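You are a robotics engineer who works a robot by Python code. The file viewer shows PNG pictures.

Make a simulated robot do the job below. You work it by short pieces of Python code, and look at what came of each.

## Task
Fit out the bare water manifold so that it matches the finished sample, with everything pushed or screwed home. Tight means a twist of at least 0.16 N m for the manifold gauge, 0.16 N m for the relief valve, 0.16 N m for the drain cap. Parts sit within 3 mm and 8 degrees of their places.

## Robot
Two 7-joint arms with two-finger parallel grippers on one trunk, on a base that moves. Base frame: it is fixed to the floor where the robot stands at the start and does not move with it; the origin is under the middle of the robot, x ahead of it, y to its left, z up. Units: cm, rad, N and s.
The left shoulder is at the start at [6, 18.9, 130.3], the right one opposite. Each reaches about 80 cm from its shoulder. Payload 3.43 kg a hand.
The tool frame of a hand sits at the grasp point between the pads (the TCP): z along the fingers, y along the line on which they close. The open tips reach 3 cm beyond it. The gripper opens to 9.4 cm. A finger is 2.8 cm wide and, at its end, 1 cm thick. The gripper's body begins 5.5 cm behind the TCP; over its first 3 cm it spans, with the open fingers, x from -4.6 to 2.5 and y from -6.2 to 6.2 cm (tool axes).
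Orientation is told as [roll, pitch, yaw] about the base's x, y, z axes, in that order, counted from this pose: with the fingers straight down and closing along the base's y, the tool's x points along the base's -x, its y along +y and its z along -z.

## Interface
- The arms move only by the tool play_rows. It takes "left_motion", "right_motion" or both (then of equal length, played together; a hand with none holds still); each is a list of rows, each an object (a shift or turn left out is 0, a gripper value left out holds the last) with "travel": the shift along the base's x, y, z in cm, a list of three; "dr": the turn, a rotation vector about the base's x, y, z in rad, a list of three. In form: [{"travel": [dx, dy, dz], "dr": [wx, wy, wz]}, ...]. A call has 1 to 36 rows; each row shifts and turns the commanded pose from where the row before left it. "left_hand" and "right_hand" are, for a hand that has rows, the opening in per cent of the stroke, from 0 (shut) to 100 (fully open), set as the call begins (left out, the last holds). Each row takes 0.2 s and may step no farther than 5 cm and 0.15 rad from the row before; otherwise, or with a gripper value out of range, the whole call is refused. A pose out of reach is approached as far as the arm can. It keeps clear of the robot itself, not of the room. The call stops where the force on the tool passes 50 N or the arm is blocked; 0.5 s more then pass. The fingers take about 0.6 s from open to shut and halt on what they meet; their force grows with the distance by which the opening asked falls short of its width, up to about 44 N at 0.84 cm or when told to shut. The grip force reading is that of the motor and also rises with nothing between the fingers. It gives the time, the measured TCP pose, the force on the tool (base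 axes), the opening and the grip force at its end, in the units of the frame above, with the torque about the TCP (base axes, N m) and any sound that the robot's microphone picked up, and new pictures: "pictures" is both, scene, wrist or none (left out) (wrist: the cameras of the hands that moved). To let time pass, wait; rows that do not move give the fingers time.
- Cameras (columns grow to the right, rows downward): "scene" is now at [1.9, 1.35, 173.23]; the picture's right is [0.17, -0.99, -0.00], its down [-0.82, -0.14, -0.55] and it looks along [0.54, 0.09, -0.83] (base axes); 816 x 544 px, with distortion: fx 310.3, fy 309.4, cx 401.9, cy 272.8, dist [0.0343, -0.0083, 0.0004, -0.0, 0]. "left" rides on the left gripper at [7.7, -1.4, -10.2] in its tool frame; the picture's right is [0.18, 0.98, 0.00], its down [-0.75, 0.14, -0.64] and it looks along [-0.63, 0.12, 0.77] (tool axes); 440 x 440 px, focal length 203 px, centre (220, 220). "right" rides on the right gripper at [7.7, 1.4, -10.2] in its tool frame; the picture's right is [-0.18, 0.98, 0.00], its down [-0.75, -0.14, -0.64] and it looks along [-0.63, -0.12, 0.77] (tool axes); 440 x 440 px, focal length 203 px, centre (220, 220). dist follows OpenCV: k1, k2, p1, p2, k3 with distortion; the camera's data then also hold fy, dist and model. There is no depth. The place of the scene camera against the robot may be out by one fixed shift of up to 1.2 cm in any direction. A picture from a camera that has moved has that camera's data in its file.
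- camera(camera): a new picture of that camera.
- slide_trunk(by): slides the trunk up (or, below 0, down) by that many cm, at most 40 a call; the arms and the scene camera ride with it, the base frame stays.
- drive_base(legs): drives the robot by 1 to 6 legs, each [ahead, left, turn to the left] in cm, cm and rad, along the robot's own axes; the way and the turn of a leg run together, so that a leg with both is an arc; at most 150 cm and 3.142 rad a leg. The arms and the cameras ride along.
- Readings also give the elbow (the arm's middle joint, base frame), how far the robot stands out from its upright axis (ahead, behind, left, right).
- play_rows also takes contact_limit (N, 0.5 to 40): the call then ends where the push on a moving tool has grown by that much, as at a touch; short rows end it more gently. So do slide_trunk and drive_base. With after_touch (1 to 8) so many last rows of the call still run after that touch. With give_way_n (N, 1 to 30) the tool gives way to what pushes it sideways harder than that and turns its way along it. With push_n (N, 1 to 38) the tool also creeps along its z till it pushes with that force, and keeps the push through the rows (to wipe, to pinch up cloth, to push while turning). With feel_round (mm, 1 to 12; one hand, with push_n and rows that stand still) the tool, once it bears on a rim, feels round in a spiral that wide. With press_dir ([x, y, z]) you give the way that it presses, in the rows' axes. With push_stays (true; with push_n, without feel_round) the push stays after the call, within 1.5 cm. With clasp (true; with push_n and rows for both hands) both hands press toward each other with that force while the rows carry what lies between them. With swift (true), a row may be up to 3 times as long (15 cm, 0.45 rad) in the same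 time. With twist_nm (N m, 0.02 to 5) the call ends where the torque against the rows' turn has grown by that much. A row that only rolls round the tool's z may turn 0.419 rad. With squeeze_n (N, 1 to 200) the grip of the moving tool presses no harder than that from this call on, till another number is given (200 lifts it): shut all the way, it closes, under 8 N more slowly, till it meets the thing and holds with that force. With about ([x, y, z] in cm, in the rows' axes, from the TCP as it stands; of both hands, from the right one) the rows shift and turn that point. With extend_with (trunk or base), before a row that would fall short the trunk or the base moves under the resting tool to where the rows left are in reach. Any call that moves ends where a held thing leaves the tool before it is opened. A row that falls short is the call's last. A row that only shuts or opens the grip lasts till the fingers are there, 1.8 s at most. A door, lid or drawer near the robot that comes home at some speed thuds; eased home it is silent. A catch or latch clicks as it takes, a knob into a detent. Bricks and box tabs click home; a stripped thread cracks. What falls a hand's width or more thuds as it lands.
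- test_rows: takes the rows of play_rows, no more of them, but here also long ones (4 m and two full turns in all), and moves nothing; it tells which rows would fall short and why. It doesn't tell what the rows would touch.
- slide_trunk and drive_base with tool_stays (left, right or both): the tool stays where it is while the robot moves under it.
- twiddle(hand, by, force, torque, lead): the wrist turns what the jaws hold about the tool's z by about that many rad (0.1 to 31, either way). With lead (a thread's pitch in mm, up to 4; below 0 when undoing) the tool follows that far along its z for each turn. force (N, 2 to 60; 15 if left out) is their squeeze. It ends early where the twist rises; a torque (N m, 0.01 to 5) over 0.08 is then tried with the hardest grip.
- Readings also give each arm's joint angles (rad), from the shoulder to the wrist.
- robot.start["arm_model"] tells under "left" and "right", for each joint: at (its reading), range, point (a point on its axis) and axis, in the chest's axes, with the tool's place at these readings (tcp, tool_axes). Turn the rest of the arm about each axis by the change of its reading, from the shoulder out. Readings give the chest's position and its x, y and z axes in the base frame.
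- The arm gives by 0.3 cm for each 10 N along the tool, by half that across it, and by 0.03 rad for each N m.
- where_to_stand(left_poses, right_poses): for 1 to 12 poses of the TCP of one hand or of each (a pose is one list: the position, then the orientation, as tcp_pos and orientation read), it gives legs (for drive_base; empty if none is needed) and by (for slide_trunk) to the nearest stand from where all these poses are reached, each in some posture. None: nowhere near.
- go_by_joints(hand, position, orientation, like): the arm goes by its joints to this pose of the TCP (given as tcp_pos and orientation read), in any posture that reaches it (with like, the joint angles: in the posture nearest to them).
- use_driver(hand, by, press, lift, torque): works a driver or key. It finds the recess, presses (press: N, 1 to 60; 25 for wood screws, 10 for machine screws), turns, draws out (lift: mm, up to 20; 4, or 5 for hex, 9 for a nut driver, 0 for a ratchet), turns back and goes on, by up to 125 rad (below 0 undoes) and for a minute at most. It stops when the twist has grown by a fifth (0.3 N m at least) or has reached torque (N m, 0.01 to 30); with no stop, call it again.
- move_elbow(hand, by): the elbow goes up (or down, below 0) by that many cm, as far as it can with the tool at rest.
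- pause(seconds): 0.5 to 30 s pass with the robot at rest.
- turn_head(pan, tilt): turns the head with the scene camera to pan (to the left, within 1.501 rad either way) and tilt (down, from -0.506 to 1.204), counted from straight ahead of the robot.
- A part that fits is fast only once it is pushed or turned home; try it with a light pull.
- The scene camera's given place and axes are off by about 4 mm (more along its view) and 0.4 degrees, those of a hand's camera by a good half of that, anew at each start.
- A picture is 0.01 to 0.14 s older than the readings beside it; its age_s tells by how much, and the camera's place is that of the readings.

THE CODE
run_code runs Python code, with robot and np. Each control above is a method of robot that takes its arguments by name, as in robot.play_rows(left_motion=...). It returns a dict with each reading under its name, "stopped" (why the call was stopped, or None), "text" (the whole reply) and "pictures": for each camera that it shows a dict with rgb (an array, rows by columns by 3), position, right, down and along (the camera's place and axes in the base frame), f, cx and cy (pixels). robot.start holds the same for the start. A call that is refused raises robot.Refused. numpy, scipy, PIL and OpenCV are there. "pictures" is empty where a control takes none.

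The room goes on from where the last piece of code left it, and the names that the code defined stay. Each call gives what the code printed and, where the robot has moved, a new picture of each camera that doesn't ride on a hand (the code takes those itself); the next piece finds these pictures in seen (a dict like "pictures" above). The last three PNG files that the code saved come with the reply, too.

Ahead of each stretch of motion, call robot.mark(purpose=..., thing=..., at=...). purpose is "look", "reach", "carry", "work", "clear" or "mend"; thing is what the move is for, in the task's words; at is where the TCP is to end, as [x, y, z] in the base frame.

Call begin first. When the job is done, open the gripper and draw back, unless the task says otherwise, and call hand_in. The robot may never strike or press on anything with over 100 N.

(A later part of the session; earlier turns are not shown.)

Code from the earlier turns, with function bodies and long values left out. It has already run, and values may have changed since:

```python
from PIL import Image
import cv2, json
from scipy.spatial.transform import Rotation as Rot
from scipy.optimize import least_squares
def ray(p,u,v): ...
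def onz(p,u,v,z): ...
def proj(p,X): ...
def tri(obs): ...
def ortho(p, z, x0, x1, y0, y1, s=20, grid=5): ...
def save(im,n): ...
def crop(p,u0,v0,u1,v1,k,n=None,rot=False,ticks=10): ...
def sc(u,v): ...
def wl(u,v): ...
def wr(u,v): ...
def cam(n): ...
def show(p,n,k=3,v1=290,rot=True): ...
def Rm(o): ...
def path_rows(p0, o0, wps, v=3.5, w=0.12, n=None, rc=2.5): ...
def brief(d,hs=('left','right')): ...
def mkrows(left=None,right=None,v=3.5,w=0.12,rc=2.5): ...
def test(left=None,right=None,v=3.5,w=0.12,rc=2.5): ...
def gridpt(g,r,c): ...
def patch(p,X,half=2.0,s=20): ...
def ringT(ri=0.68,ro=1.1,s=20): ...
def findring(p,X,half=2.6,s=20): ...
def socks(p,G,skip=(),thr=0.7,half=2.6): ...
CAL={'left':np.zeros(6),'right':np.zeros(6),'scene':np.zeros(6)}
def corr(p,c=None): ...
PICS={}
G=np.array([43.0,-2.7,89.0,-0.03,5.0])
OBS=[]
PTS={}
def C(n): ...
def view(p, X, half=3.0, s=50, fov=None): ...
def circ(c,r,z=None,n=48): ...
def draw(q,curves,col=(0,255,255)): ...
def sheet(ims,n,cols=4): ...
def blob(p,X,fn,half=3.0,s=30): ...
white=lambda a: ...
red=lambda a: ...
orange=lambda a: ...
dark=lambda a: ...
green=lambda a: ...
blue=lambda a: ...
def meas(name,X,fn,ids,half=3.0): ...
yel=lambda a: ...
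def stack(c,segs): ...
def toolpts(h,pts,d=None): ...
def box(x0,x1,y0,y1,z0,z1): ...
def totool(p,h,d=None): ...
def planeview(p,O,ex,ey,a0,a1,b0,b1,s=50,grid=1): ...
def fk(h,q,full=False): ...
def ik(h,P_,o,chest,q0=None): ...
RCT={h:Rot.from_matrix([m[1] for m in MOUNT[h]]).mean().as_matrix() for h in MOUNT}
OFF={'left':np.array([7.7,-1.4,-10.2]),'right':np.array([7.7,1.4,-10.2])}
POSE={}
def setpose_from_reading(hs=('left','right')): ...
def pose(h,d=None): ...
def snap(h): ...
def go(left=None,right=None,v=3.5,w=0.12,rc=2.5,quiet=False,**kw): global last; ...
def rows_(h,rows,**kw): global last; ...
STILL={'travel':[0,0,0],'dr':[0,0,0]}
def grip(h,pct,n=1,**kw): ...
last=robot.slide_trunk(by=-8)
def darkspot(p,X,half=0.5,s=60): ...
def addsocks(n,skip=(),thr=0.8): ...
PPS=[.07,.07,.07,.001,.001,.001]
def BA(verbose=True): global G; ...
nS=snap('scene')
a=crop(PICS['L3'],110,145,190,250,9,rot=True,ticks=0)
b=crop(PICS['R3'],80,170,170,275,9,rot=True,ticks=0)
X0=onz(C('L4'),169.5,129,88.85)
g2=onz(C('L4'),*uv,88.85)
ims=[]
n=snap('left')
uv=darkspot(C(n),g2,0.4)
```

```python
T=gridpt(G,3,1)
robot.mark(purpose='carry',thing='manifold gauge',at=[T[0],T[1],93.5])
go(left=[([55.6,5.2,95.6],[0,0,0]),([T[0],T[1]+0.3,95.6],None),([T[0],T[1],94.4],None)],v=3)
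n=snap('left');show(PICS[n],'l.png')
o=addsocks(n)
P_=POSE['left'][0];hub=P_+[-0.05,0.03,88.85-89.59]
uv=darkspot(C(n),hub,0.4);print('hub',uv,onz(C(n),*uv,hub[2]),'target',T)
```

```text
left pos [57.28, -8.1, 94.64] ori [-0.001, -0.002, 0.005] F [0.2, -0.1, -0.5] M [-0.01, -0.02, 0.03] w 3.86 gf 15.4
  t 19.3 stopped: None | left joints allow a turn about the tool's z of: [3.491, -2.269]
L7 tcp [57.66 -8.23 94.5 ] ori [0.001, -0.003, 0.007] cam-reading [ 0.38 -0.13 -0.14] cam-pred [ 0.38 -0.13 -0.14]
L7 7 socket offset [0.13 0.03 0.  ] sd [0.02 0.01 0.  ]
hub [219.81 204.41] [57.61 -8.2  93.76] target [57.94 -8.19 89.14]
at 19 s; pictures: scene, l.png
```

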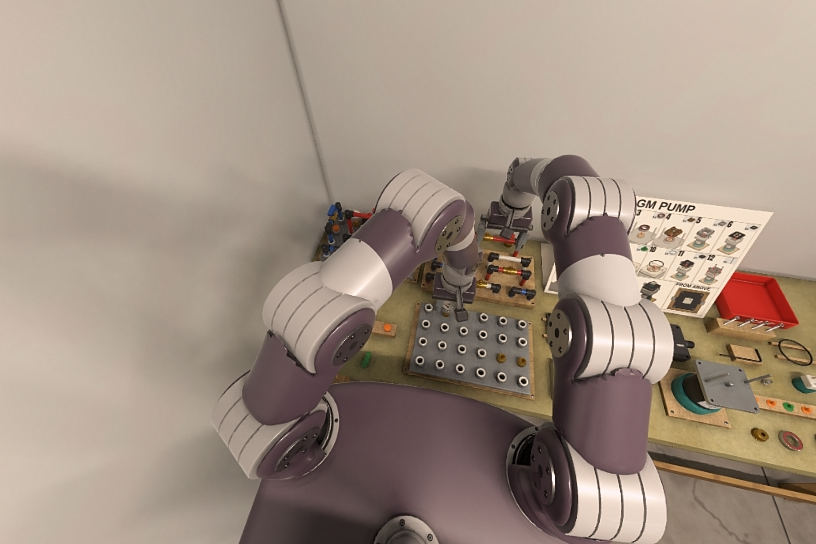

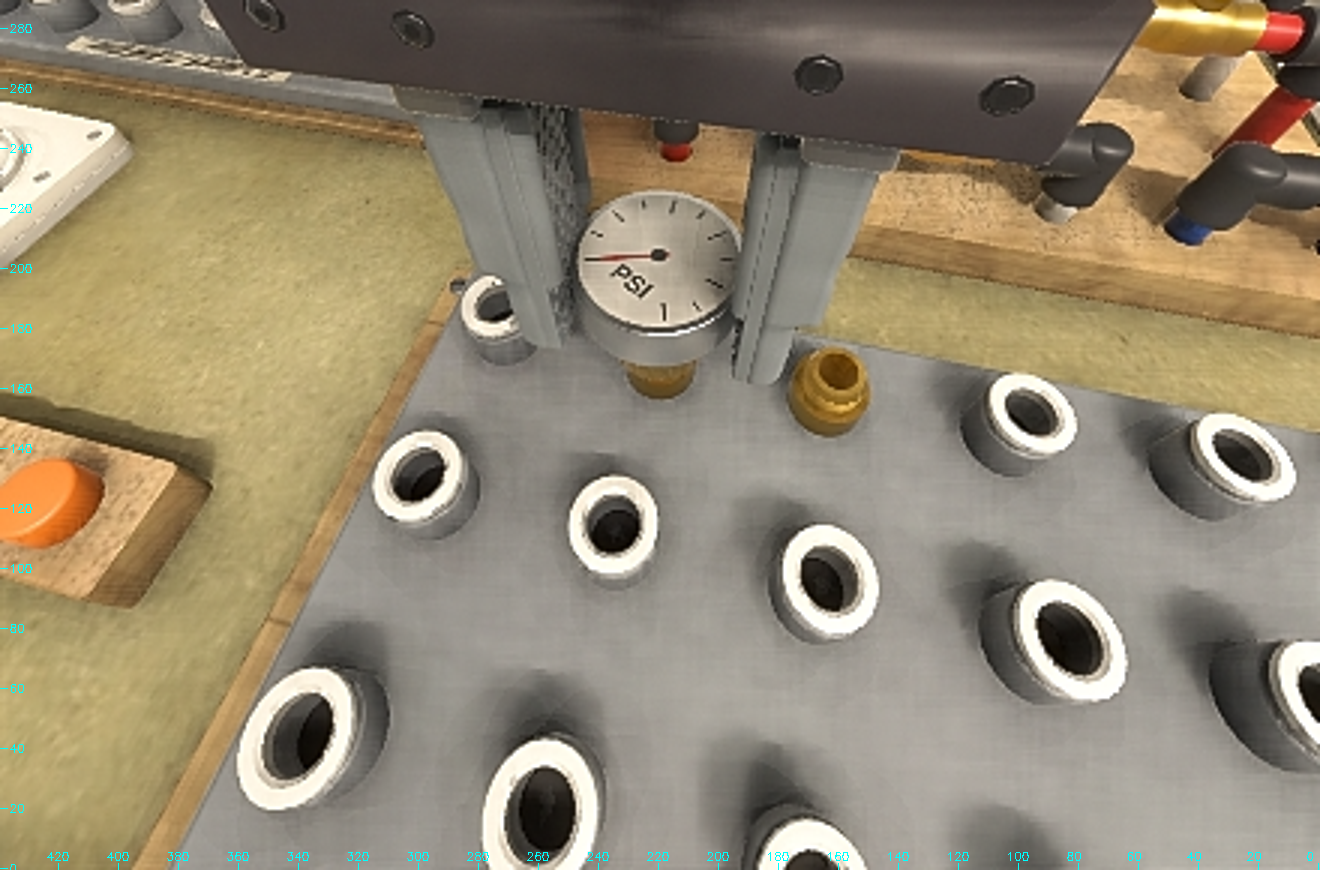

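```python
def pnp(n,skip=(),thr=0.8,extra=None):
    # refine this picture's position against the socket grid (orientation kept, small prior)
    p=C(n);o=socks(p,G,skip,thr,half=2.0)
    if len(o)<2: print('pnp: only',len(o));
    if not o: return p,np.zeros(3)
    X=np.array([gridpt(G,a,b) for a,b,*_ in o]);U=np.array([x[2] for x in o])
    def mk(x):
        q=dict(p);q['position']=p['position']+x[:3];R=Rot.from_rotvec(x[3:]).as_matrix()
        for k in('right','down','along'): q[k]=R@p[k]
        return q
    s=least_squares(lambda x:np.r_[((proj(mk(x),X)-U)/0.3).ravel(),x/np.array([.2,.2,.1,.0015,.0015,.002])],np.zeros(6),loss='soft_l1',f_scale=2)
    q=mk(s.x);print('pnp',n,len(o),np.round(s.x,3).tolist(),'rms',round(float(np.sqrt(np.mean((proj(q,X)-U)**2))),2))
    Rr=Rot.from_rotvec(s.x[3:]).as_matrix()
    q['tcp']=q['position']+Rr@(p['tcp']-p['position']);q['ori']=Rot.from_matrix(Rr@Rm(p['ori'])).as_euler('xyz')
    return q,q['tcp']-p['tcp']
q,d=pnp('L7')
X=gridpt(G,3,2);v_=view(q,X,1.6,120);save(draw(v_,stack(X,[(0.55,89.14,89.14),(0.75,88.3,89.0),(1.1,87.1,88.3)])),'a.png')
def rel(h,d,dr=None,n=2,**kw):
    global last
    d=np.array(d,float);dr=np.zeros(3) if dr is None else np.array(dr,float)
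    last=robot.play_rows(**{h+'_motion':[{'travel':(d/n).tolist(),'dr':(dr/n).tolist()}]*n},**kw)
    if last['stopped']: setpose_from_reading([h])
    else: POSE[h]=(POSE[h][0]+d,Rot.from_matrix(Rot.from_rotvec(dr).as_matrix()@Rm(POSE[h][1])).as_euler('xyz'))
    brief(last,[h]);return last
rel('left',[0.44,0.04,-0.6])
n=snap('left');q,d=pnp(n)
hub=q['tcp']+[-0.05,0.03,88.85-89.59];uv=darkspot(q,hub,0.4);print('hub',uv,onz(q,*uv,hub[2]),'target',T)
```

```text
pnp L7 7 [-0.123, -0.023, 0.007, 0.0, 0.0, -0.002] rms 0.07
left pos [58.08, -8.07, 93.89] ori [-0.001, -0.002, 0.005] F [-0.2, 0.3, -0.2] M [0.0, 0.03, 0.05] w 3.86 gf 15.8
  t 20.2 stopped: None | left joints allow a turn about the tool's z of: [3.491, -2.443]
L8 tcp [58.21 -8.18 94.05] ori [0.001, -0.003, 0.005] cam-reading [ 0.13 -0.11  0.16] cam-pred [0.11 0.01 0.16]
pnp L8 7 [-0.084, -0.042, -0.188, 0.0, 0.0, 0.001] rms 0.1
hub [219.81 204.41] [58.07 -8.19 93.13] target [57.94 -8.19 89.14]
at 20 s; pictures: scene, a.png
```

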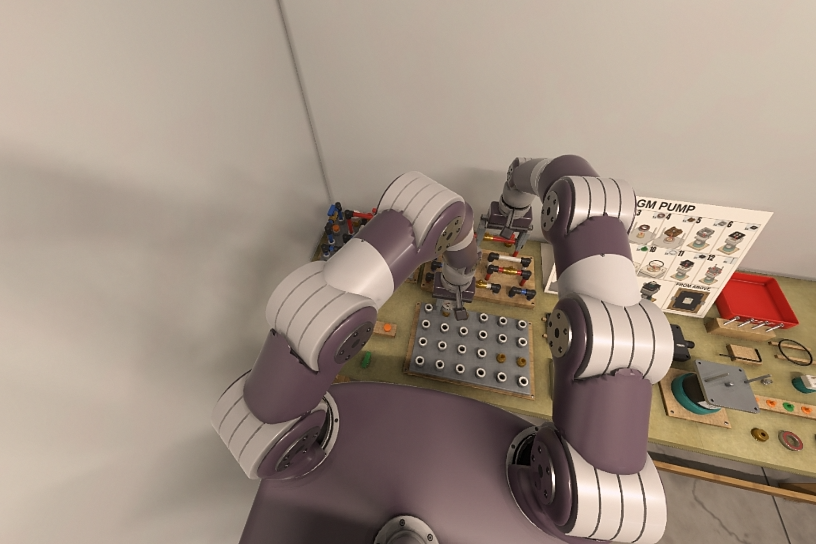

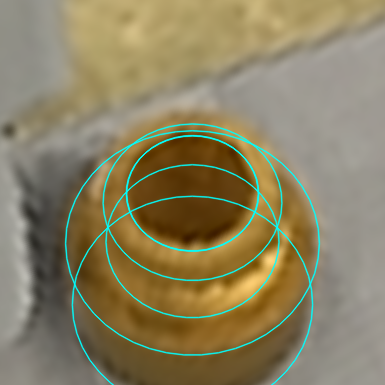

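```python
rows_('left',[{'travel':[-0.11,0,-0.15]}]+[{'travel':[0,0,-0.2]}]*6,contact_limit=4)
setpose_from_reading(['left'])
n=snap('left');q,d=pnp(n)
hub=q['tcp']+[-0.05,0.03,88.85-89.59];uv=darkspot(q,hub,0.4);print('hub',uv,onz(q,*uv,hub[2]),'target',T)
show(PICS[n],'l.png')
```

```text
left pos [57.87, -8.14, 93.42] ori [-0.001, -0.002, 0.005] F [0.3, 1.9, 0.7] M [0.03, 0.02, 0.0] w 3.86 gf 15.9
  t 21.4 stopped: stopped in row 4 (left hand): the force on the tool changed by as much as was asked; the commanded pose now lies on the row's line, as far along as the tool got | left joints allow a turn about the tool's z of: [3.491, -2.443] / stopped in row 4 (left hand): the force on the tool changed by as much as was asked; the commanded pose now lies on the row's line, as far along as the tool got
L9 tcp [57.98 -8.3  93.41] ori [0.001, -0.003, 0.005] cam-reading [ 0.11 -0.16 -0.01] cam-pred [ 0.11 -0.16 -0.01]
pnp L9 6 [0.037, 0.091, 0.002, 0.0, 0.0, 0.0] rms 0.14
hub [219.81 204.43] [57.97 -8.18 92.67] target [57.94 -8.19 89.14]
at 21 s; pictures: scene, l.png
```

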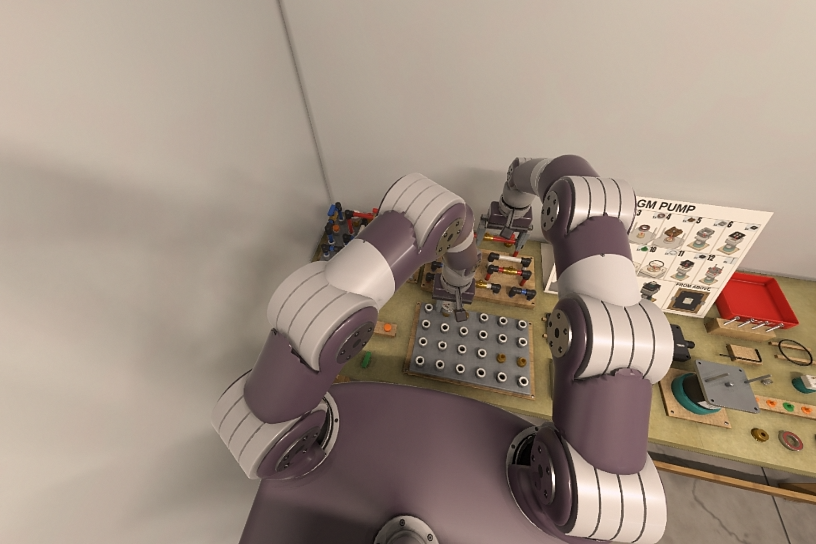

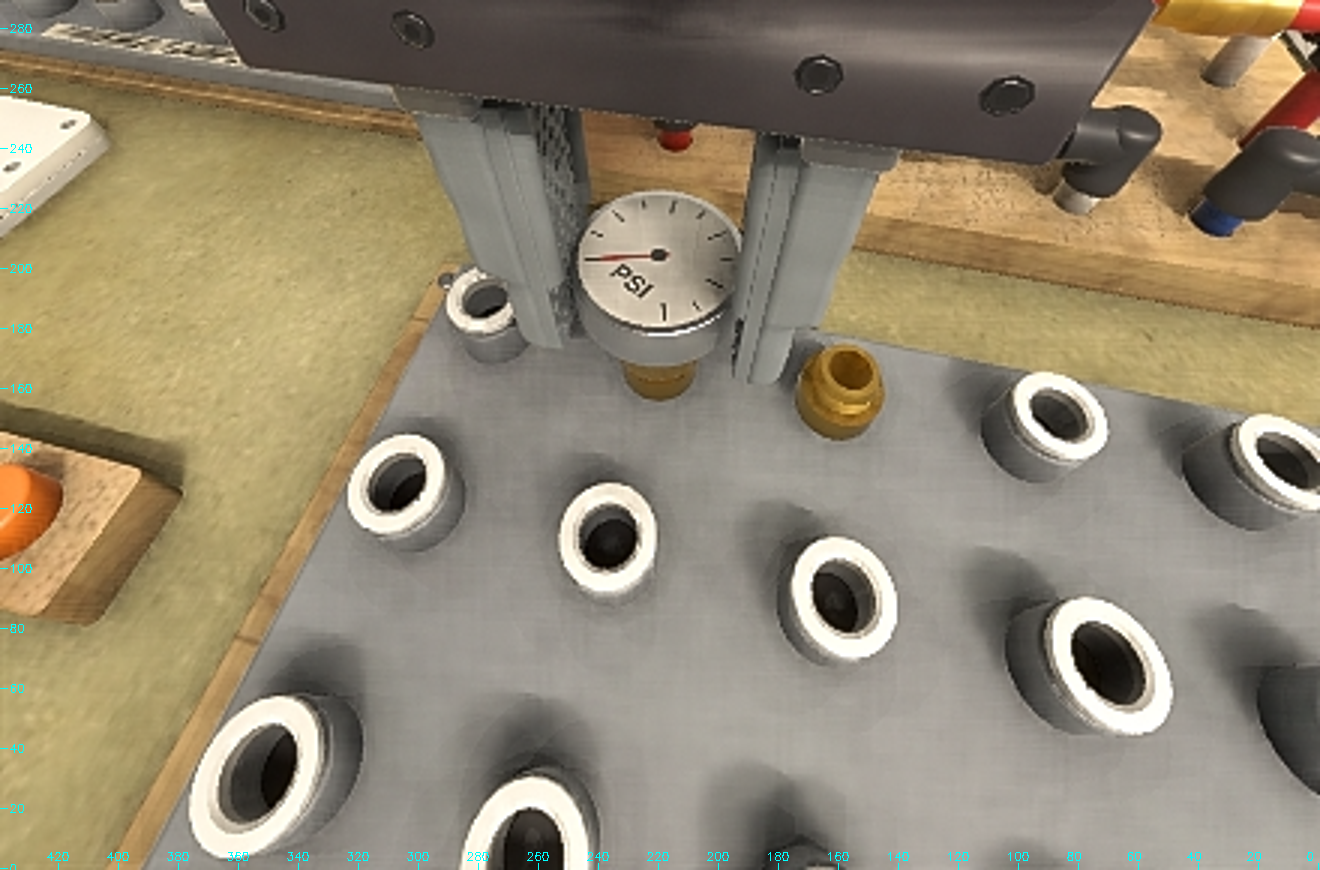

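```python
robot.mark(purpose='work',thing='manifold gauge',at=[T[0],T[1],92.9])
rows_('left',[{'dr':[0,0,-0.27]}]*12,push_n=4,twist_nm=0.15)
setpose_from_reading(['left'])
n=snap('left');q,d=pnp(n);print(q['tcp'])
show(PICS[n],'l.png')
```

```text
left pos [58.19, -8.13, 93.39] ori [0.003, 0.008, 3.049] F [7.5, 3.5, -0.6] M [0.2, -0.19, 0.03] w 3.84 gf 15.5
  t 24.4 stopped: None | left joints allow a turn about the tool's z of: [0.349, -5.585]
L10 tcp [58.46 -8.02 93.47] ori [0.004, 0.007, 3.049] cam-reading [0.27 0.11 0.08] cam-pred [0.27 0.11 0.08]
pnp L10 5 [-0.638, -0.115, -0.166, 0.0, 0.0, -0.0] rms 0.08
[57.82 -8.14 93.31]
at 24 s; pictures: scene, l.png
```

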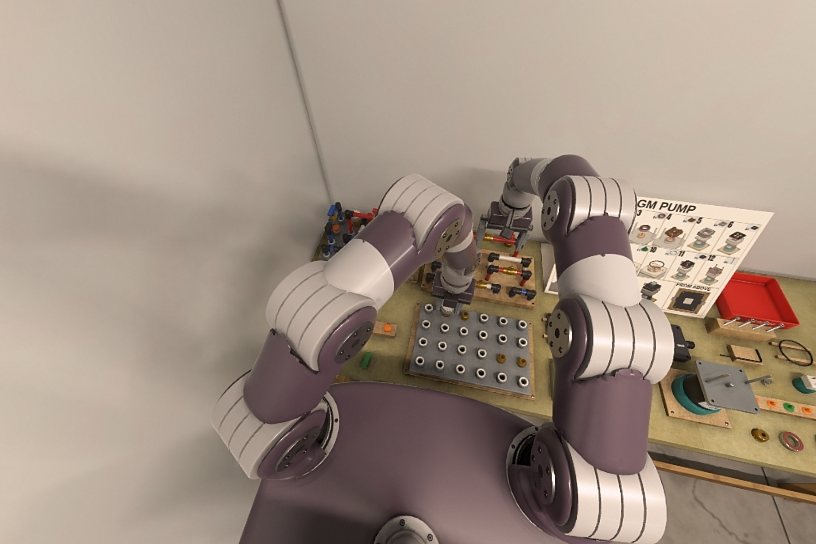

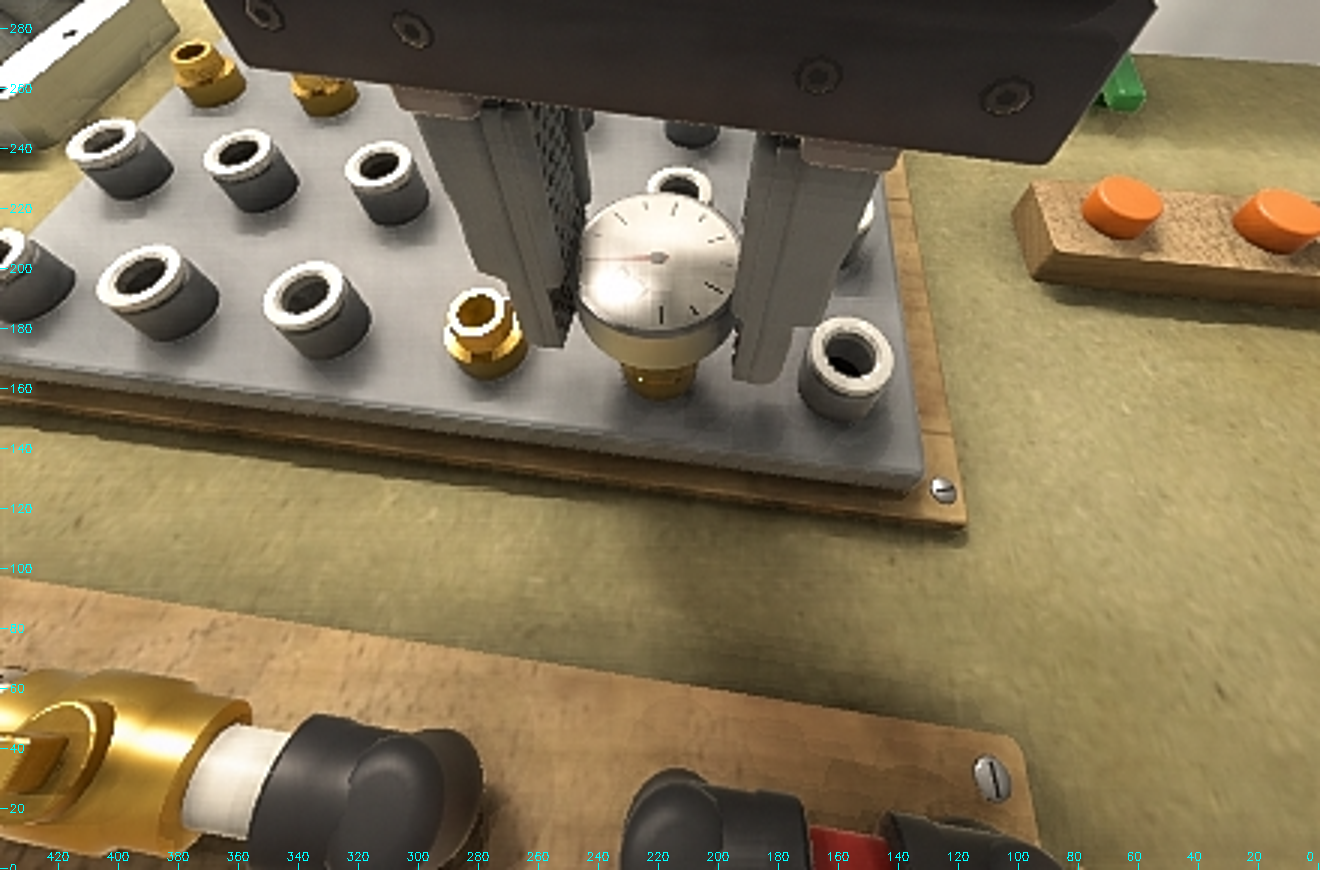

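```python
def addpnp(n,skip=(),thr=0.8):
    q,d=pnp(n,skip,thr);o=socks(q,G,skip,thr,half=2.0)
    OBS[:]=[x for x in OBS if not(x[0]==n and not isinstance(x[1],str))]
    for a,b,uv,Y,s_ in o: OBS.append((n,(a,b),uv))
for n in('L5','L6','L8','L9','L10'): addpnp(n)
BA()
q,d=pnp('L10');print(q['tcp'],gridpt(G,3,1))
q9,d=pnp('L9');print(q9['tcp'])
hub=q9['tcp']+[0.25,0.03,88.85-89.59];print(onz(q9,219.81,204.43,hub[2]))
```

```text
pnp L5 2 [-0.085, -0.035, -0.047, 0.0, 0.0, 0.0] rms 0.07
pnp L6 2 [-0.089, -0.05, -0.003, -0.0, 0.0, 0.0] rms 0.07
pnp L8 7 [-0.084, -0.042, -0.188, 0.0, 0.0, 0.001] rms 0.1
pnp L9 6 [0.037, 0.091, 0.002, 0.0, 0.0, 0.0] rms 0.14
pnp L10 5 [-0.638, -0.115, -0.166, 0.0, 0.0, -0.0] rms 0.08
G [43.113, -2.7025, 89.1453, -0.0323, 5.0024] sd [0.09, 0.049, 0.13, 0.002, 0.003]
left [-0.0254, 0.0042, -0.1851, 0.0011, 0.0019, 0.0013] sd [0.05, 0.09, 0.13] mount [  7.81  -1.45 -10.34]
right [0.023, 0.0036, 0.1223, -0.002, 0.0038, -0.0007] sd [0.09, 0.1, 0.13] mount [  7.62   1.41 -10.11]
scene [-0.3777, 0.3837, 0.6826, -0.0011, 0.0042, 0.0036] sd [0.24, 0.26, 0.17] mount 
{'L0': 0.14, 'L1': 0.09, 'L10': 0.85, 'L3': 0.15, 'L5': 0.13, 'L6': 0.16, 'L7': 0.25, 'L8': 0.64, 'L9': 0.22, 'R0': 0.11, 'R1': 0.15, 'S0': 0.08, 'S1': 0.08, 'S2': 0.07, 'S3': 0.06}
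{'L0': [0.04, -0.01, 0.01], 'L1': [0.01, 0.03, 0.03], 'L10': [-0.02, 0.35, 0.39], 'L3': [-0.05, 0.0, -0.01], 'L5': [-0.01, -0.07, -0.02], 'L6': [-0.03, -0.05, -0.05], 'L7': [-0.01, -0.08, -0.06], 'L8': [-0.01, -0.11, 0.03], 'L9': [0.06, 0.04, 0.03], 'R0': [0.09, 0.03, 0.02], 'R1': [-0.03, -0.01, -0.01], 'S0': [0.02, 0.01, -0.01], 'S1': [-0.0, -0.01, 0.01], 'S2': [-0.0, -0.0, -0.0], 'S3': [-0.02, -0.01, 0.02]} {'gauge': array([59.52,  8.87, 88.85])}
pnp L10 5 [-0.62, -0.107, -0.153, 0.0, 0.0, 0.0] rms 0.07
[57.83 -8.13 93.32] [57.95 -8.19 89.15]
pnp L9 6 [0.049, 0.088, 0.017, 0.0, 0.0, 0.001] rms 0.13
[58.03 -8.2  93.43]
[57.97 -8.18 92.69]
at 24 s; pictures: none, as the robot has not moved
```

```python
import time
def BA(verbose=True,iters=4):
    global G
    keys=sorted({k for n,k,uv in OBS if isinstance(k,str)})
    ids=sorted({n for n,k,uv in OBS})
    byid={n:[(k,uv) for m,k,uv in OBS if m==n] for n in ids}
    N=26+6*len(ids)+3*len(keys);ci={'left':0,'right':6,'scene':12};ki={k:26+6*len(ids)+3*j for j,k in enumerate(keys)}
    x=np.r_[CAL['left'],CAL['right'],CAL['scene'],G,np.zeros(3+6*len(ids))]
    for k in keys: x=np.r_[x,PTS[k] if k in PTS else tri([(C(n),*uv) for n,kk,uv in OBS if kk==k])[0]]
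    def rp(x,j):
        n=ids[j];p=PICS[n];a=ci[p['name']];q=corr(p,x[a:a+6]+x[26+6*j:32+6*j])
        if p['stand']==0:
            Rz=Rm([0,0,x[25]]);q['position']=Rz@q['position']+[x[23],x[24],0]
            for k in('right','down','along'): q[k]=Rz@q[k]
        X=np.array([x[ki[k]:ki[k]+3] if isinstance(k,str) else gridpt(x[18:23],*k) for k,uv in byid[n]])
        return ((proj(q,X)-np.array([uv for k,uv in byid[n]]))/0.25).ravel()
    pw=np.zeros(N);pm=np.zeros(N)
    pw[:12]=1/np.tile([.17,.17,.25,.004,.004,.004],2);pw[12:18]=1/np.array([.7,.7,.8,.005,.005,.005]);pw[22]=1/.003;pm[22]=5;pw[23:26]=1/np.array([.1,.1,.001])
    pw[26:26+6*len(ids)]=1/np.tile(PPS,len(ids))
    for it in range(iters):
        H=np.diag(pw**2);g=pw**2*(x-pm);rms={}
        for j,n in enumerate(ids):
            a=ci[PICS[n]['name']];idx=list(range(a,a+6))+list(range(18,26))+list(range(26+6*j,32+6*j))
            for k in {k for k,uv in byid[n] if isinstance(k,str)}: idx+=list(range(ki[k],ki[k]+3))
            r0=rp(x,j);J=np.zeros((len(r0),len(idx)));rms[n]=round(float(np.sqrt(2*np.mean(r0**2))*.25),2)
            for m,i in enumerate(idx):
                y=x.copy();y[i]+=1e-5;J[:,m]=(rp(y,j)-r0)/1e-5
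            w_=np.ones(len(r0)) if it<2 else 1/np.sqrt(1+(r0/3)**2)
            H[np.ix_(idx,idx)]+=J.T@(J*w_[:,None]);g[idx]+=J.T@(w_*r0)
        x=x-np.linalg.solve(H,g)
    sd=np.sqrt(np.diag(np.linalg.inv(H)));G=x[18:23].copy()
    for h,a in ci.items(): CAL[h]=x[a:a+6].copy()
    for k in keys: PTS[k]=x[ki[k]:ki[k]+3].copy()
    print('G',np.round(G,4).tolist(),'sd',np.round(sd[18:23],3).tolist())
    for h,a in ci.items(): print(h,np.round(CAL[h],4).tolist(),'sd',np.round(sd[a:a+3],2).tolist(),'mount',OFF[h]+RCT[h]@CAL[h][:3] if h in OFF else '')
    if verbose: print({n:(rms[n],np.round(x[26+6*j:29+6*j],2).tolist()) for j,n in enumerate(ids)},PTS)
BA()
q,d=pnp('L10');print(q['tcp'],gridpt(G,3,1))
q9,d=pnp('L9');print(q9['tcp'])
print(onz(q9,219.81,204.43,q9['tcp'][2]+PTS['gauge'][2]-89.59))
```

```text
G [43.4288, -2.6437, 89.0959, -0.0315, 5.0005] sd [0.04, 0.046, 0.151, 0.002, 0.003]
left [-0.027, 0.1584, 0.0706, 0.0012, 0.0026, 0.0004] sd [0.04, 0.1, 0.12] mount [  7.53  -1.4  -10.25]
right [0.1001, 0.1393, 0.35, -0.0036, 0.0054, -0.0006] sd [0.09, 0.12, 0.13] mount [  7.36   1.44 -10.02]
scene [-0.3575, 0.1755, 0.885, -0.0009, 0.0037, 0.0026] sd [0.23, 0.26, 0.17] mount 
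{'L0': (0.12, [0.02, 0.0, -0.04]), 'L1': (0.11, [0.02, 0.06, 0.04]), 'L10': (0.11, [0.0, -0.04, 0.1]), 'L3': (0.12, [-0.06, 0.05, -0.03]), 'L5': (0.11, [-0.02, -0.03, -0.02]), 'L6': (0.14, [-0.03, -0.01, -0.06]), 'L7': (0.13, [0.0, -0.01, -0.09]), 'L8': (0.17, [-0.02, -0.11, 0.08]), 'L9': (0.19, [0.08, 0.12, 0.03]), 'R0': (0.11, [0.06, 0.03, 0.04]), 'R1': (0.15, [-0.05, -0.0, -0.01]), 'S0': (0.08, [0.03, 0.02, -0.0]), 'S1': (0.08, [-0.01, -0.01, 0.01]), 'S2': (0.06, [-0.01, -0.0, -0.0]), 'S3': (0.06, [-0.02, -0.01, 0.01])} {'gauge': array([59.8 ,  8.93, 88.85])}
pnp L10 5 [-0.036, -0.003, -0.11, 0.0, -0.0, -0.0] rms 0.07
[58.42 -8.03 93.36] [58.27 -8.11 89.1 ]
pnp L9 6 [0.092, 0.106, 0.057, 0.0, -0.0, 0.001] rms 0.14
[58.07 -8.19 93.47]
[58.23 -8.11 92.72]
at 24 s; pictures: none, as the robot has not moved
```

```python
N_=12
rows_('left',[STILL]+[{'travel':[0.2/N_,0.07/N_,0],'dr':[0,0,4.8/N_]}]*N_,left_hand=52)
setpose_from_reading(['left'])
n=snap('left');q,d=pnp(n);T=gridpt(G,3,1);print(q['tcp'],T)
uv=darkspot(q,[T[0],T[1],92.6],0.4);print('hub',onz(q,*uv,92.6))
show(PICS[n],'l.png')
```

```text
left pos [57.91, -7.9, 93.3] ori [0.0, -0.006, 1.57] F [-0.7, 0.2, 0.7] M [-0.01, 0.02, 0.01] w 4.85 gf 0.0
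  t 28.5 stopped: None | left joints allow a turn about the tool's z of: [5.061, -0.873]
L11 tcp [58.3  -7.93 93.29] ori [-0.0, -0.007, 1.568] cam-reading [ 0.39 -0.03 -0.01] cam-pred [ 0.39 -0.03 -0.01]
pnp L11 4 [0.071, -0.04, -0.011, 0.0, 0.0, 0.001] rms 0.07
[58.37 -7.97 93.28] [58.27 -8.11 89.1 ]
hub [58.31 -8.11 92.6 ]
at 29 s; pictures: scene, l.png
```

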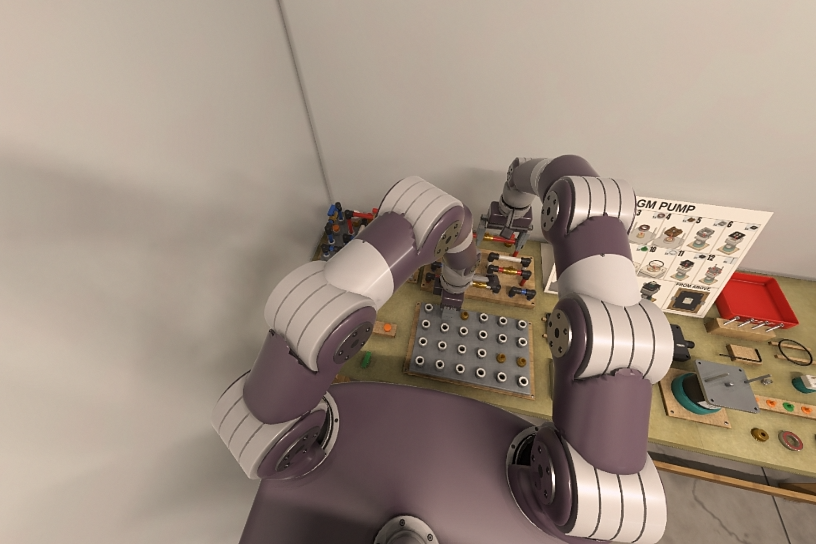

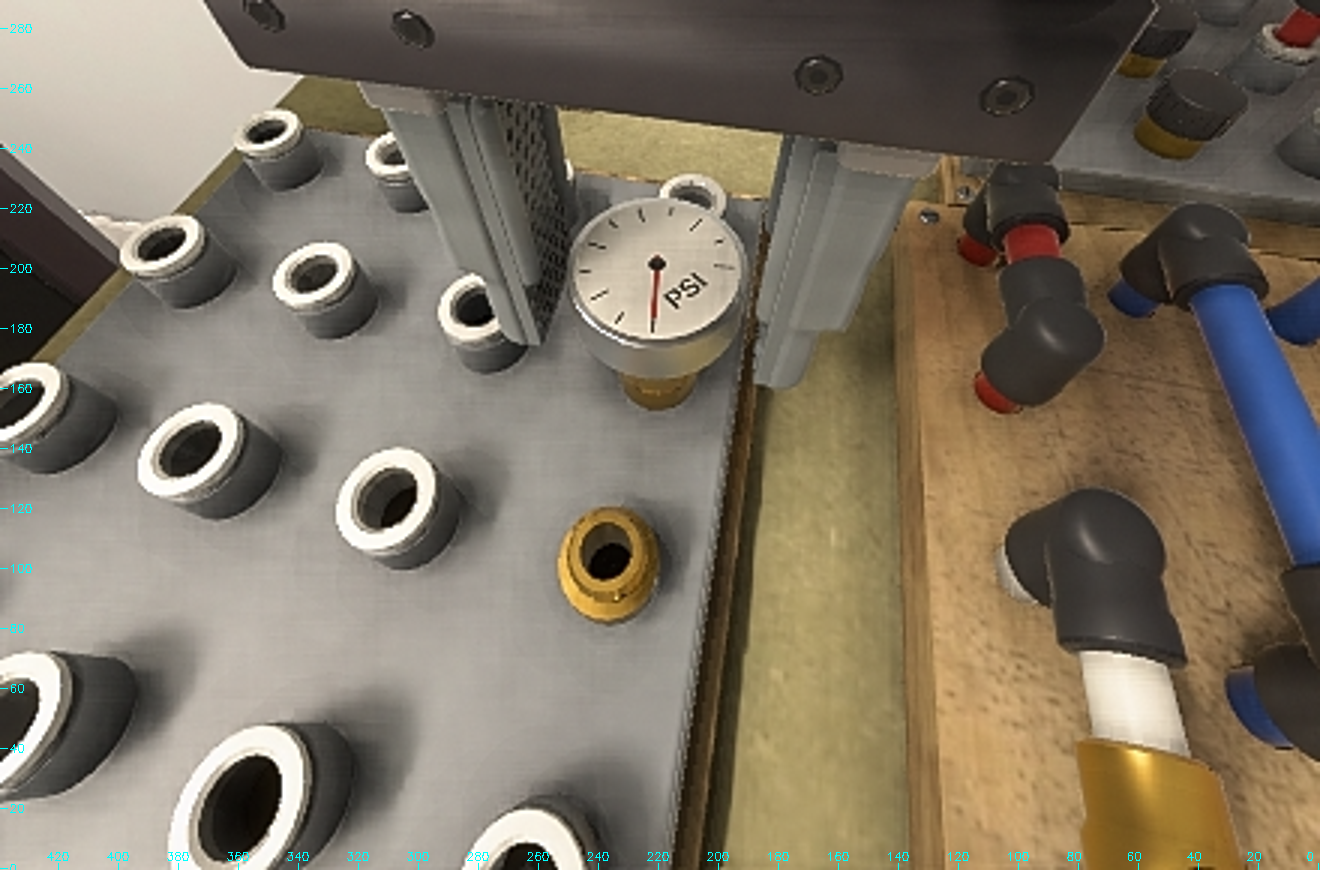

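```python
rel('left',[-0.06,-0.13,0],n=1)
last=robot.twiddle(hand='left',by=14,force=20,torque=0.24,lead=1.8);brief(last,['left'])
setpose_from_reading(['left'])
n=snap('left');q,d=pnp(n);print(q['tcp'],T)
show(PICS[n],'l.png')
```

```text
left pos [57.96, -8.08, 93.32] ori [0.0, -0.006, 1.563] F [0.0, 0.8, -0.2] M [-0.01, 0.02, 0.03] w 4.85 gf 0.1
  t 28.9 stopped: None | left joints allow a turn about the tool's z of: [5.061, -0.873]
left pos [58.08, -8.03, 92.87] ori [0.002, 0.005, -3.022] F [0.4, 0.2, 0.2] M [-0.01, 0.02, 0.02] w 5.86 gf 0.0
  t 69.3 stopped: None | fingers rolled: 13.998 / strokes: 5
L12 tcp [58.11 -8.05 93.  ] ori [0.005, 0.005, -3.022] cam-reading [ 0.03 -0.02  0.13] cam-pred [ 0.03 -0.02  0.13]
pnp: only 1
pnp L12 1 [0.049, -0.009, -0.007, 0.0, -0.0, 0.0] rms 0.01
[58.16 -8.06 92.99] [58.27 -8.11 89.1 ]
at 69 s; pictures: scene, l.png
```

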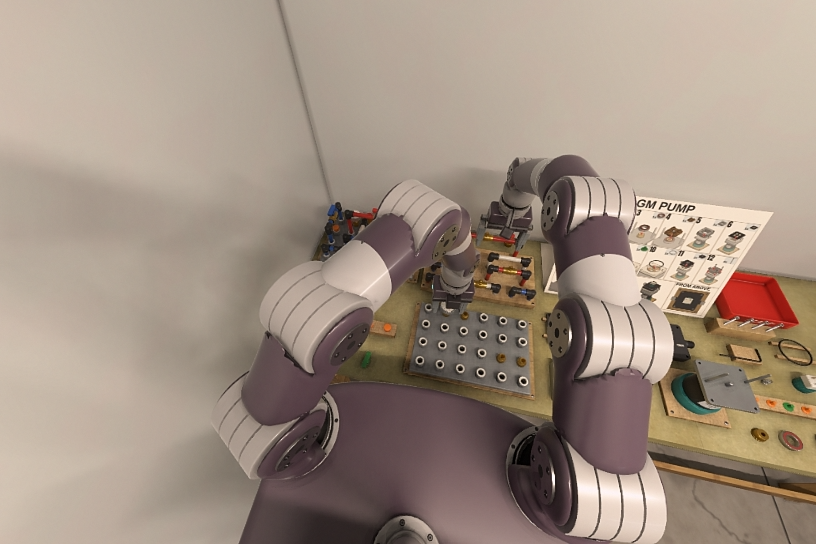

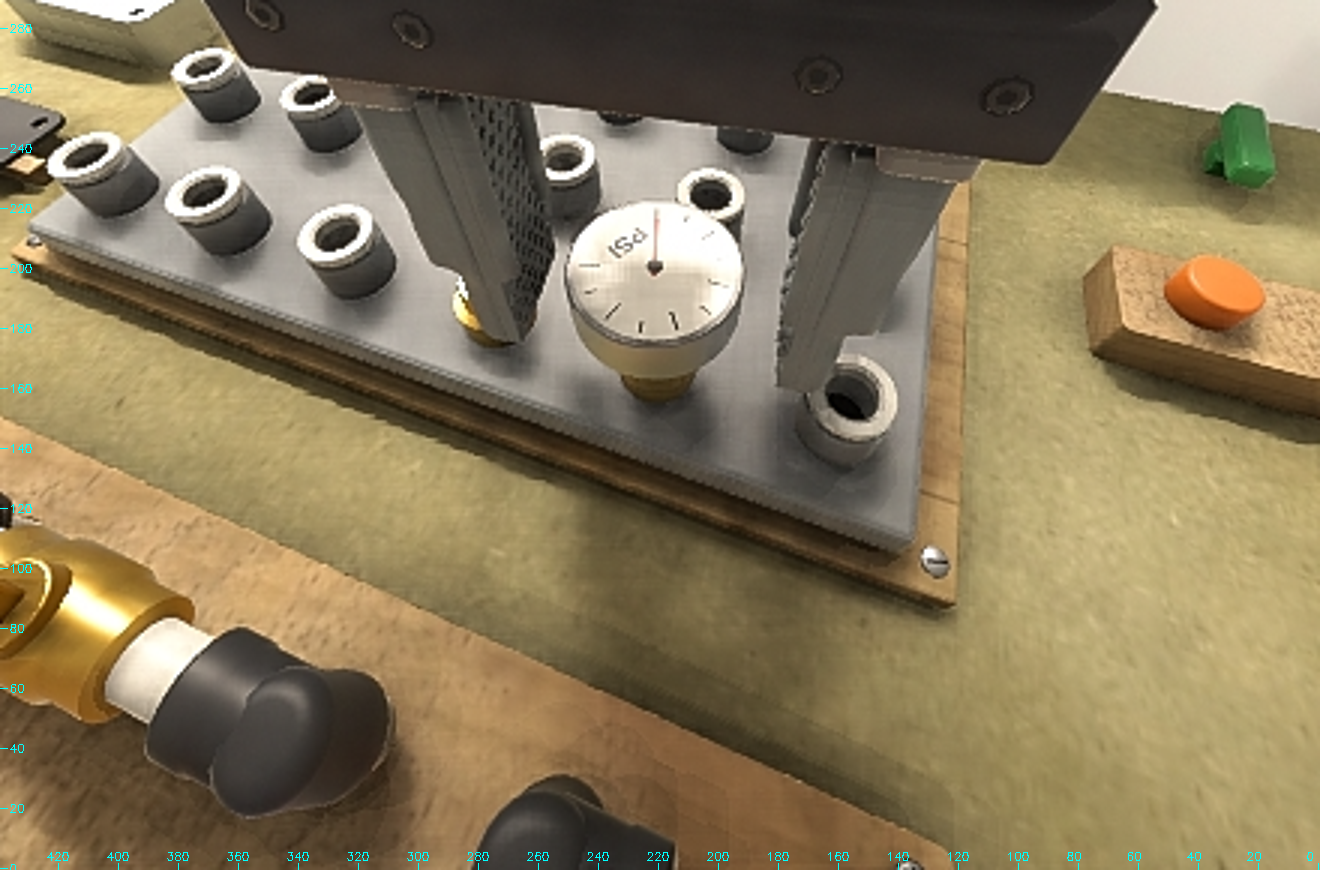

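```python
def zonaxis(p,uv,xy):
    o,d=ray(p,*uv);t=((np.array(xy[:2])-o[:2])@d[:2])/(d[:2]@d[:2]);return o+t*d
def gaugez(n,z0,thr=0.8):
    q,d=pnp(n,thr=thr);uv=darkspot(q,[T[0],T[1],z0],0.5);print(n,uv,zonaxis(q,uv,T))
for n,z0 in(('L9',92.7),('L11',92.6),('L12',92.2)): gaugez(n,z0,0.7)
# sample grid
def fitgrid(items,G0):
    def f(x): return np.concatenate([proj(p,gridpt([x[0],x[1],x[2],x[3],5],r_,c_))-uv for p,r_,c_,uv in items])
    s=least_squares(f,G0[:4]);print(s.x,np.abs(s.fun).max());return np.r_[s.x,5]
p=C('L2')
scr=[(100+90/5-.5,20+55/5-.5),(100+1173/5-.5,20+361/5-.5)]
p3=C('L3')
print('own screw',onz(C('L3'),440-919/3-.5,290-442/3-.5,86.0),onz(C('R1'),440-892/3-.5,290-649/3-.5,86.0))
print('sample screws',[onz(p,*u,86.0) for u in scr])
GS=np.array([71.4,30.2,G[2],-0.032,5])
ims=[]
for n in('L2','L1'):
    im=np.array(Image.fromarray(PICS[n]['rgb']).resize((2200,2200),Image.BICUBIC));p=C(n)
    for r_ in range(4):
        for c_ in range(6): cv2.polylines(im,[np.round((proj(p,circ(gridpt(GS,r_,c_),1.1))+.5)*5-.5).astype(np.int32)],False,(0,255,255),1,cv2.LINE_AA)
    save(im[100:1100,500:1750] if n=='L2' else im[750:1300,650:1550],n+'.png')
```

```text
pnp L9 7 [0.09, 0.109, 0.058, 0.0, -0.0, 0.001] rms 0.16
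L9 [219.81 204.43] [58.26 -8.1  92.67]
pnp L11 5 [0.07, -0.041, -0.011, -0.0, -0.0, 0.0] rms 0.08
L11 [220.43 201.34] [58.31 -8.1  92.59]
pnp L12 4 [0.095, 0.087, 0.021, -0.0, 0.0, 0.0] rms 0.07
L12 [221.16 200.13] [58.26 -8.1  92.03]
own screw [60.49  0.11 86.  ] [ 40.5  -30.52  86.  ]
sample screws [array([68.36,  2.12, 86.  ]), array([69.43, 33.05, 86.  ])]
at 69 s; pictures: L2.png, L1.png
```

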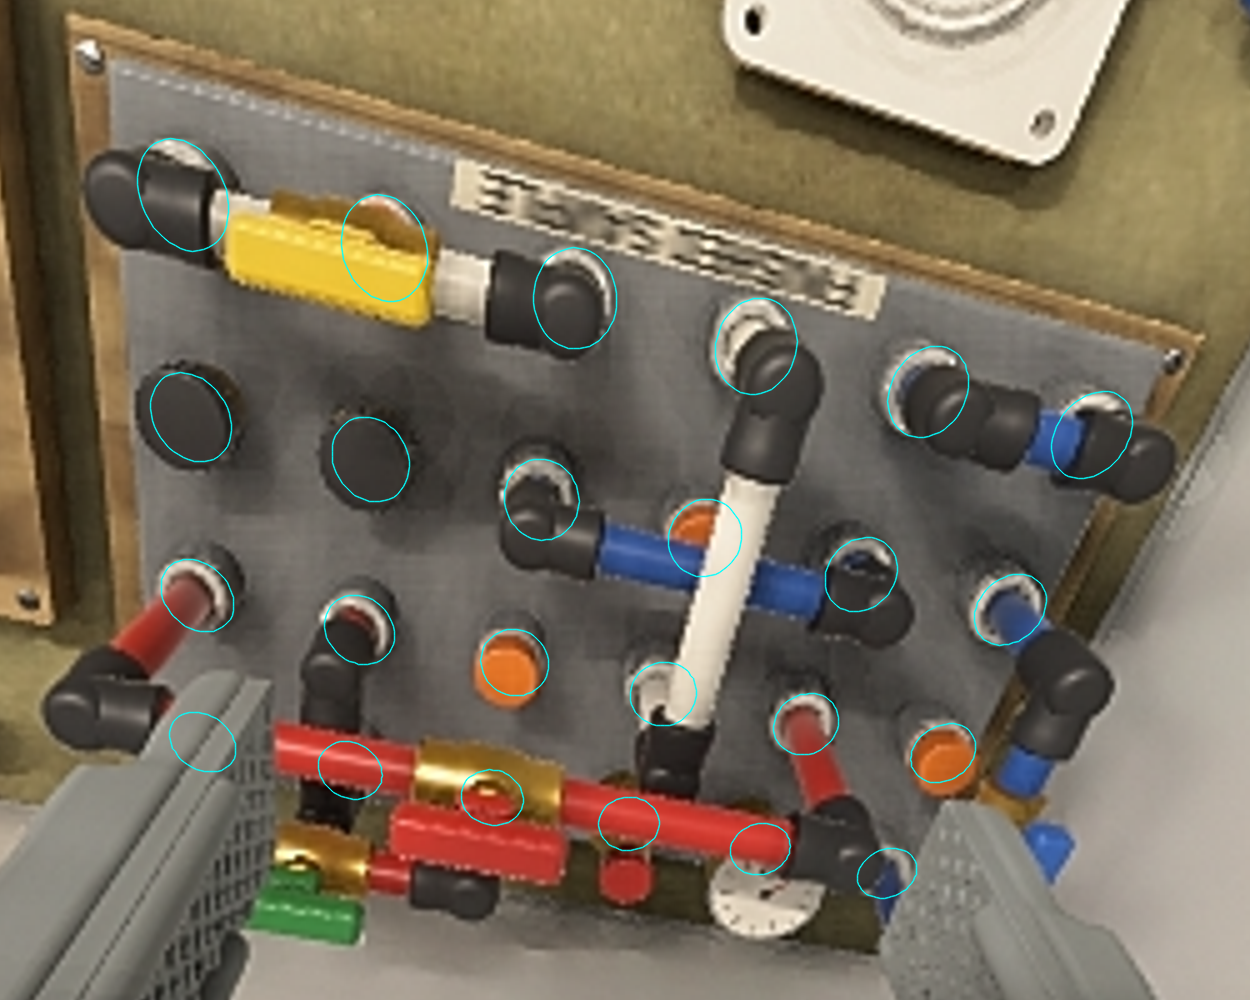

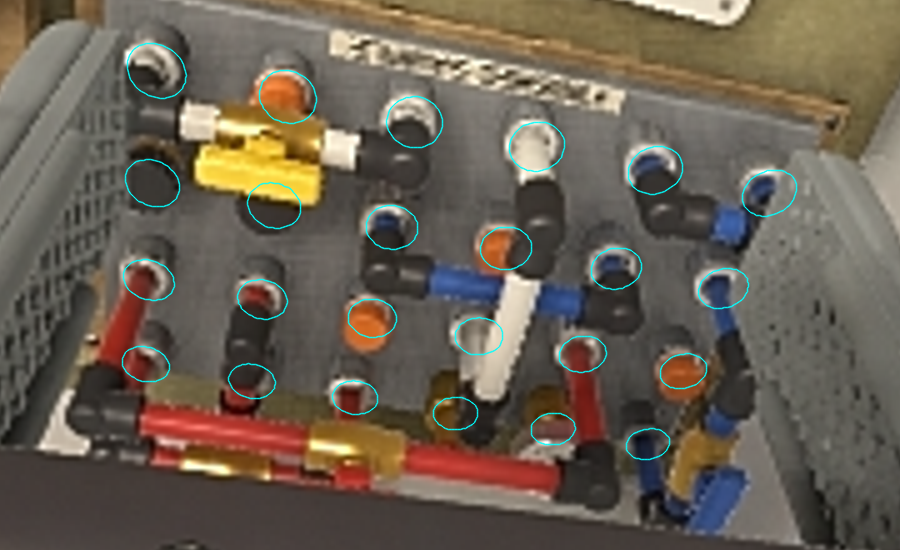

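```python
GS=np.array([71.3,30.08,G[2],-0.032,5])
p=C('L2');s2=lambda x,y:(100+x/5-.5,20+y/5-.5)
print('sample gauge',zonaxis(p,s2(767,892),gridpt(GS,3,1)),'relief top',zonaxis(p,s2(626,880),gridpt(GS,3,2)),'plug top',zonaxis(p,s2(506,677),gridpt(GS,2,3)),zonaxis(p,s2(945,766),gridpt(GS,2,0)))
last=robot.twiddle(hand='left',by=8,force=20,torque=0.24,lead=2.3);brief(last,['left'])
setpose_from_reading(['left'])
n=snap('left');gaugez(n,91.9,0.7)
show(PICS[n],'l.png')
```

```text
sample gauge [86.16 24.56 92.09] relief top [85.99 19.52 92.98] plug top [80.81 14.69 90.57] [81.39 29.67 90.1 ]
left pos [58.06, -7.99, 92.85] ori [-0.001, -0.009, -0.521] F [0.3, -0.4, -0.1] M [0.02, -0.01, 0.01] w 5.84 gf 0.0
  t 91.0 stopped: the twist at the wrist rose to the torque asked for | fingers rolled: 1.553 / strokes: 3 / stopped: the twist at the wrist rose to the torque asked for
L13 tcp [58.29 -8.   93.02] ori [0.001, -0.012, -0.521] cam-reading [ 0.23 -0.01  0.17] cam-pred [ 0.23 -0.01  0.17]
pnp L13 9 [-0.091, -0.1, -0.049, -0.0, 0.0, -0.001] rms 0.12
L13 [219.96 202.2 ] [58.27 -8.09 92.12]
at 91 s; pictures: scene, l.png
```

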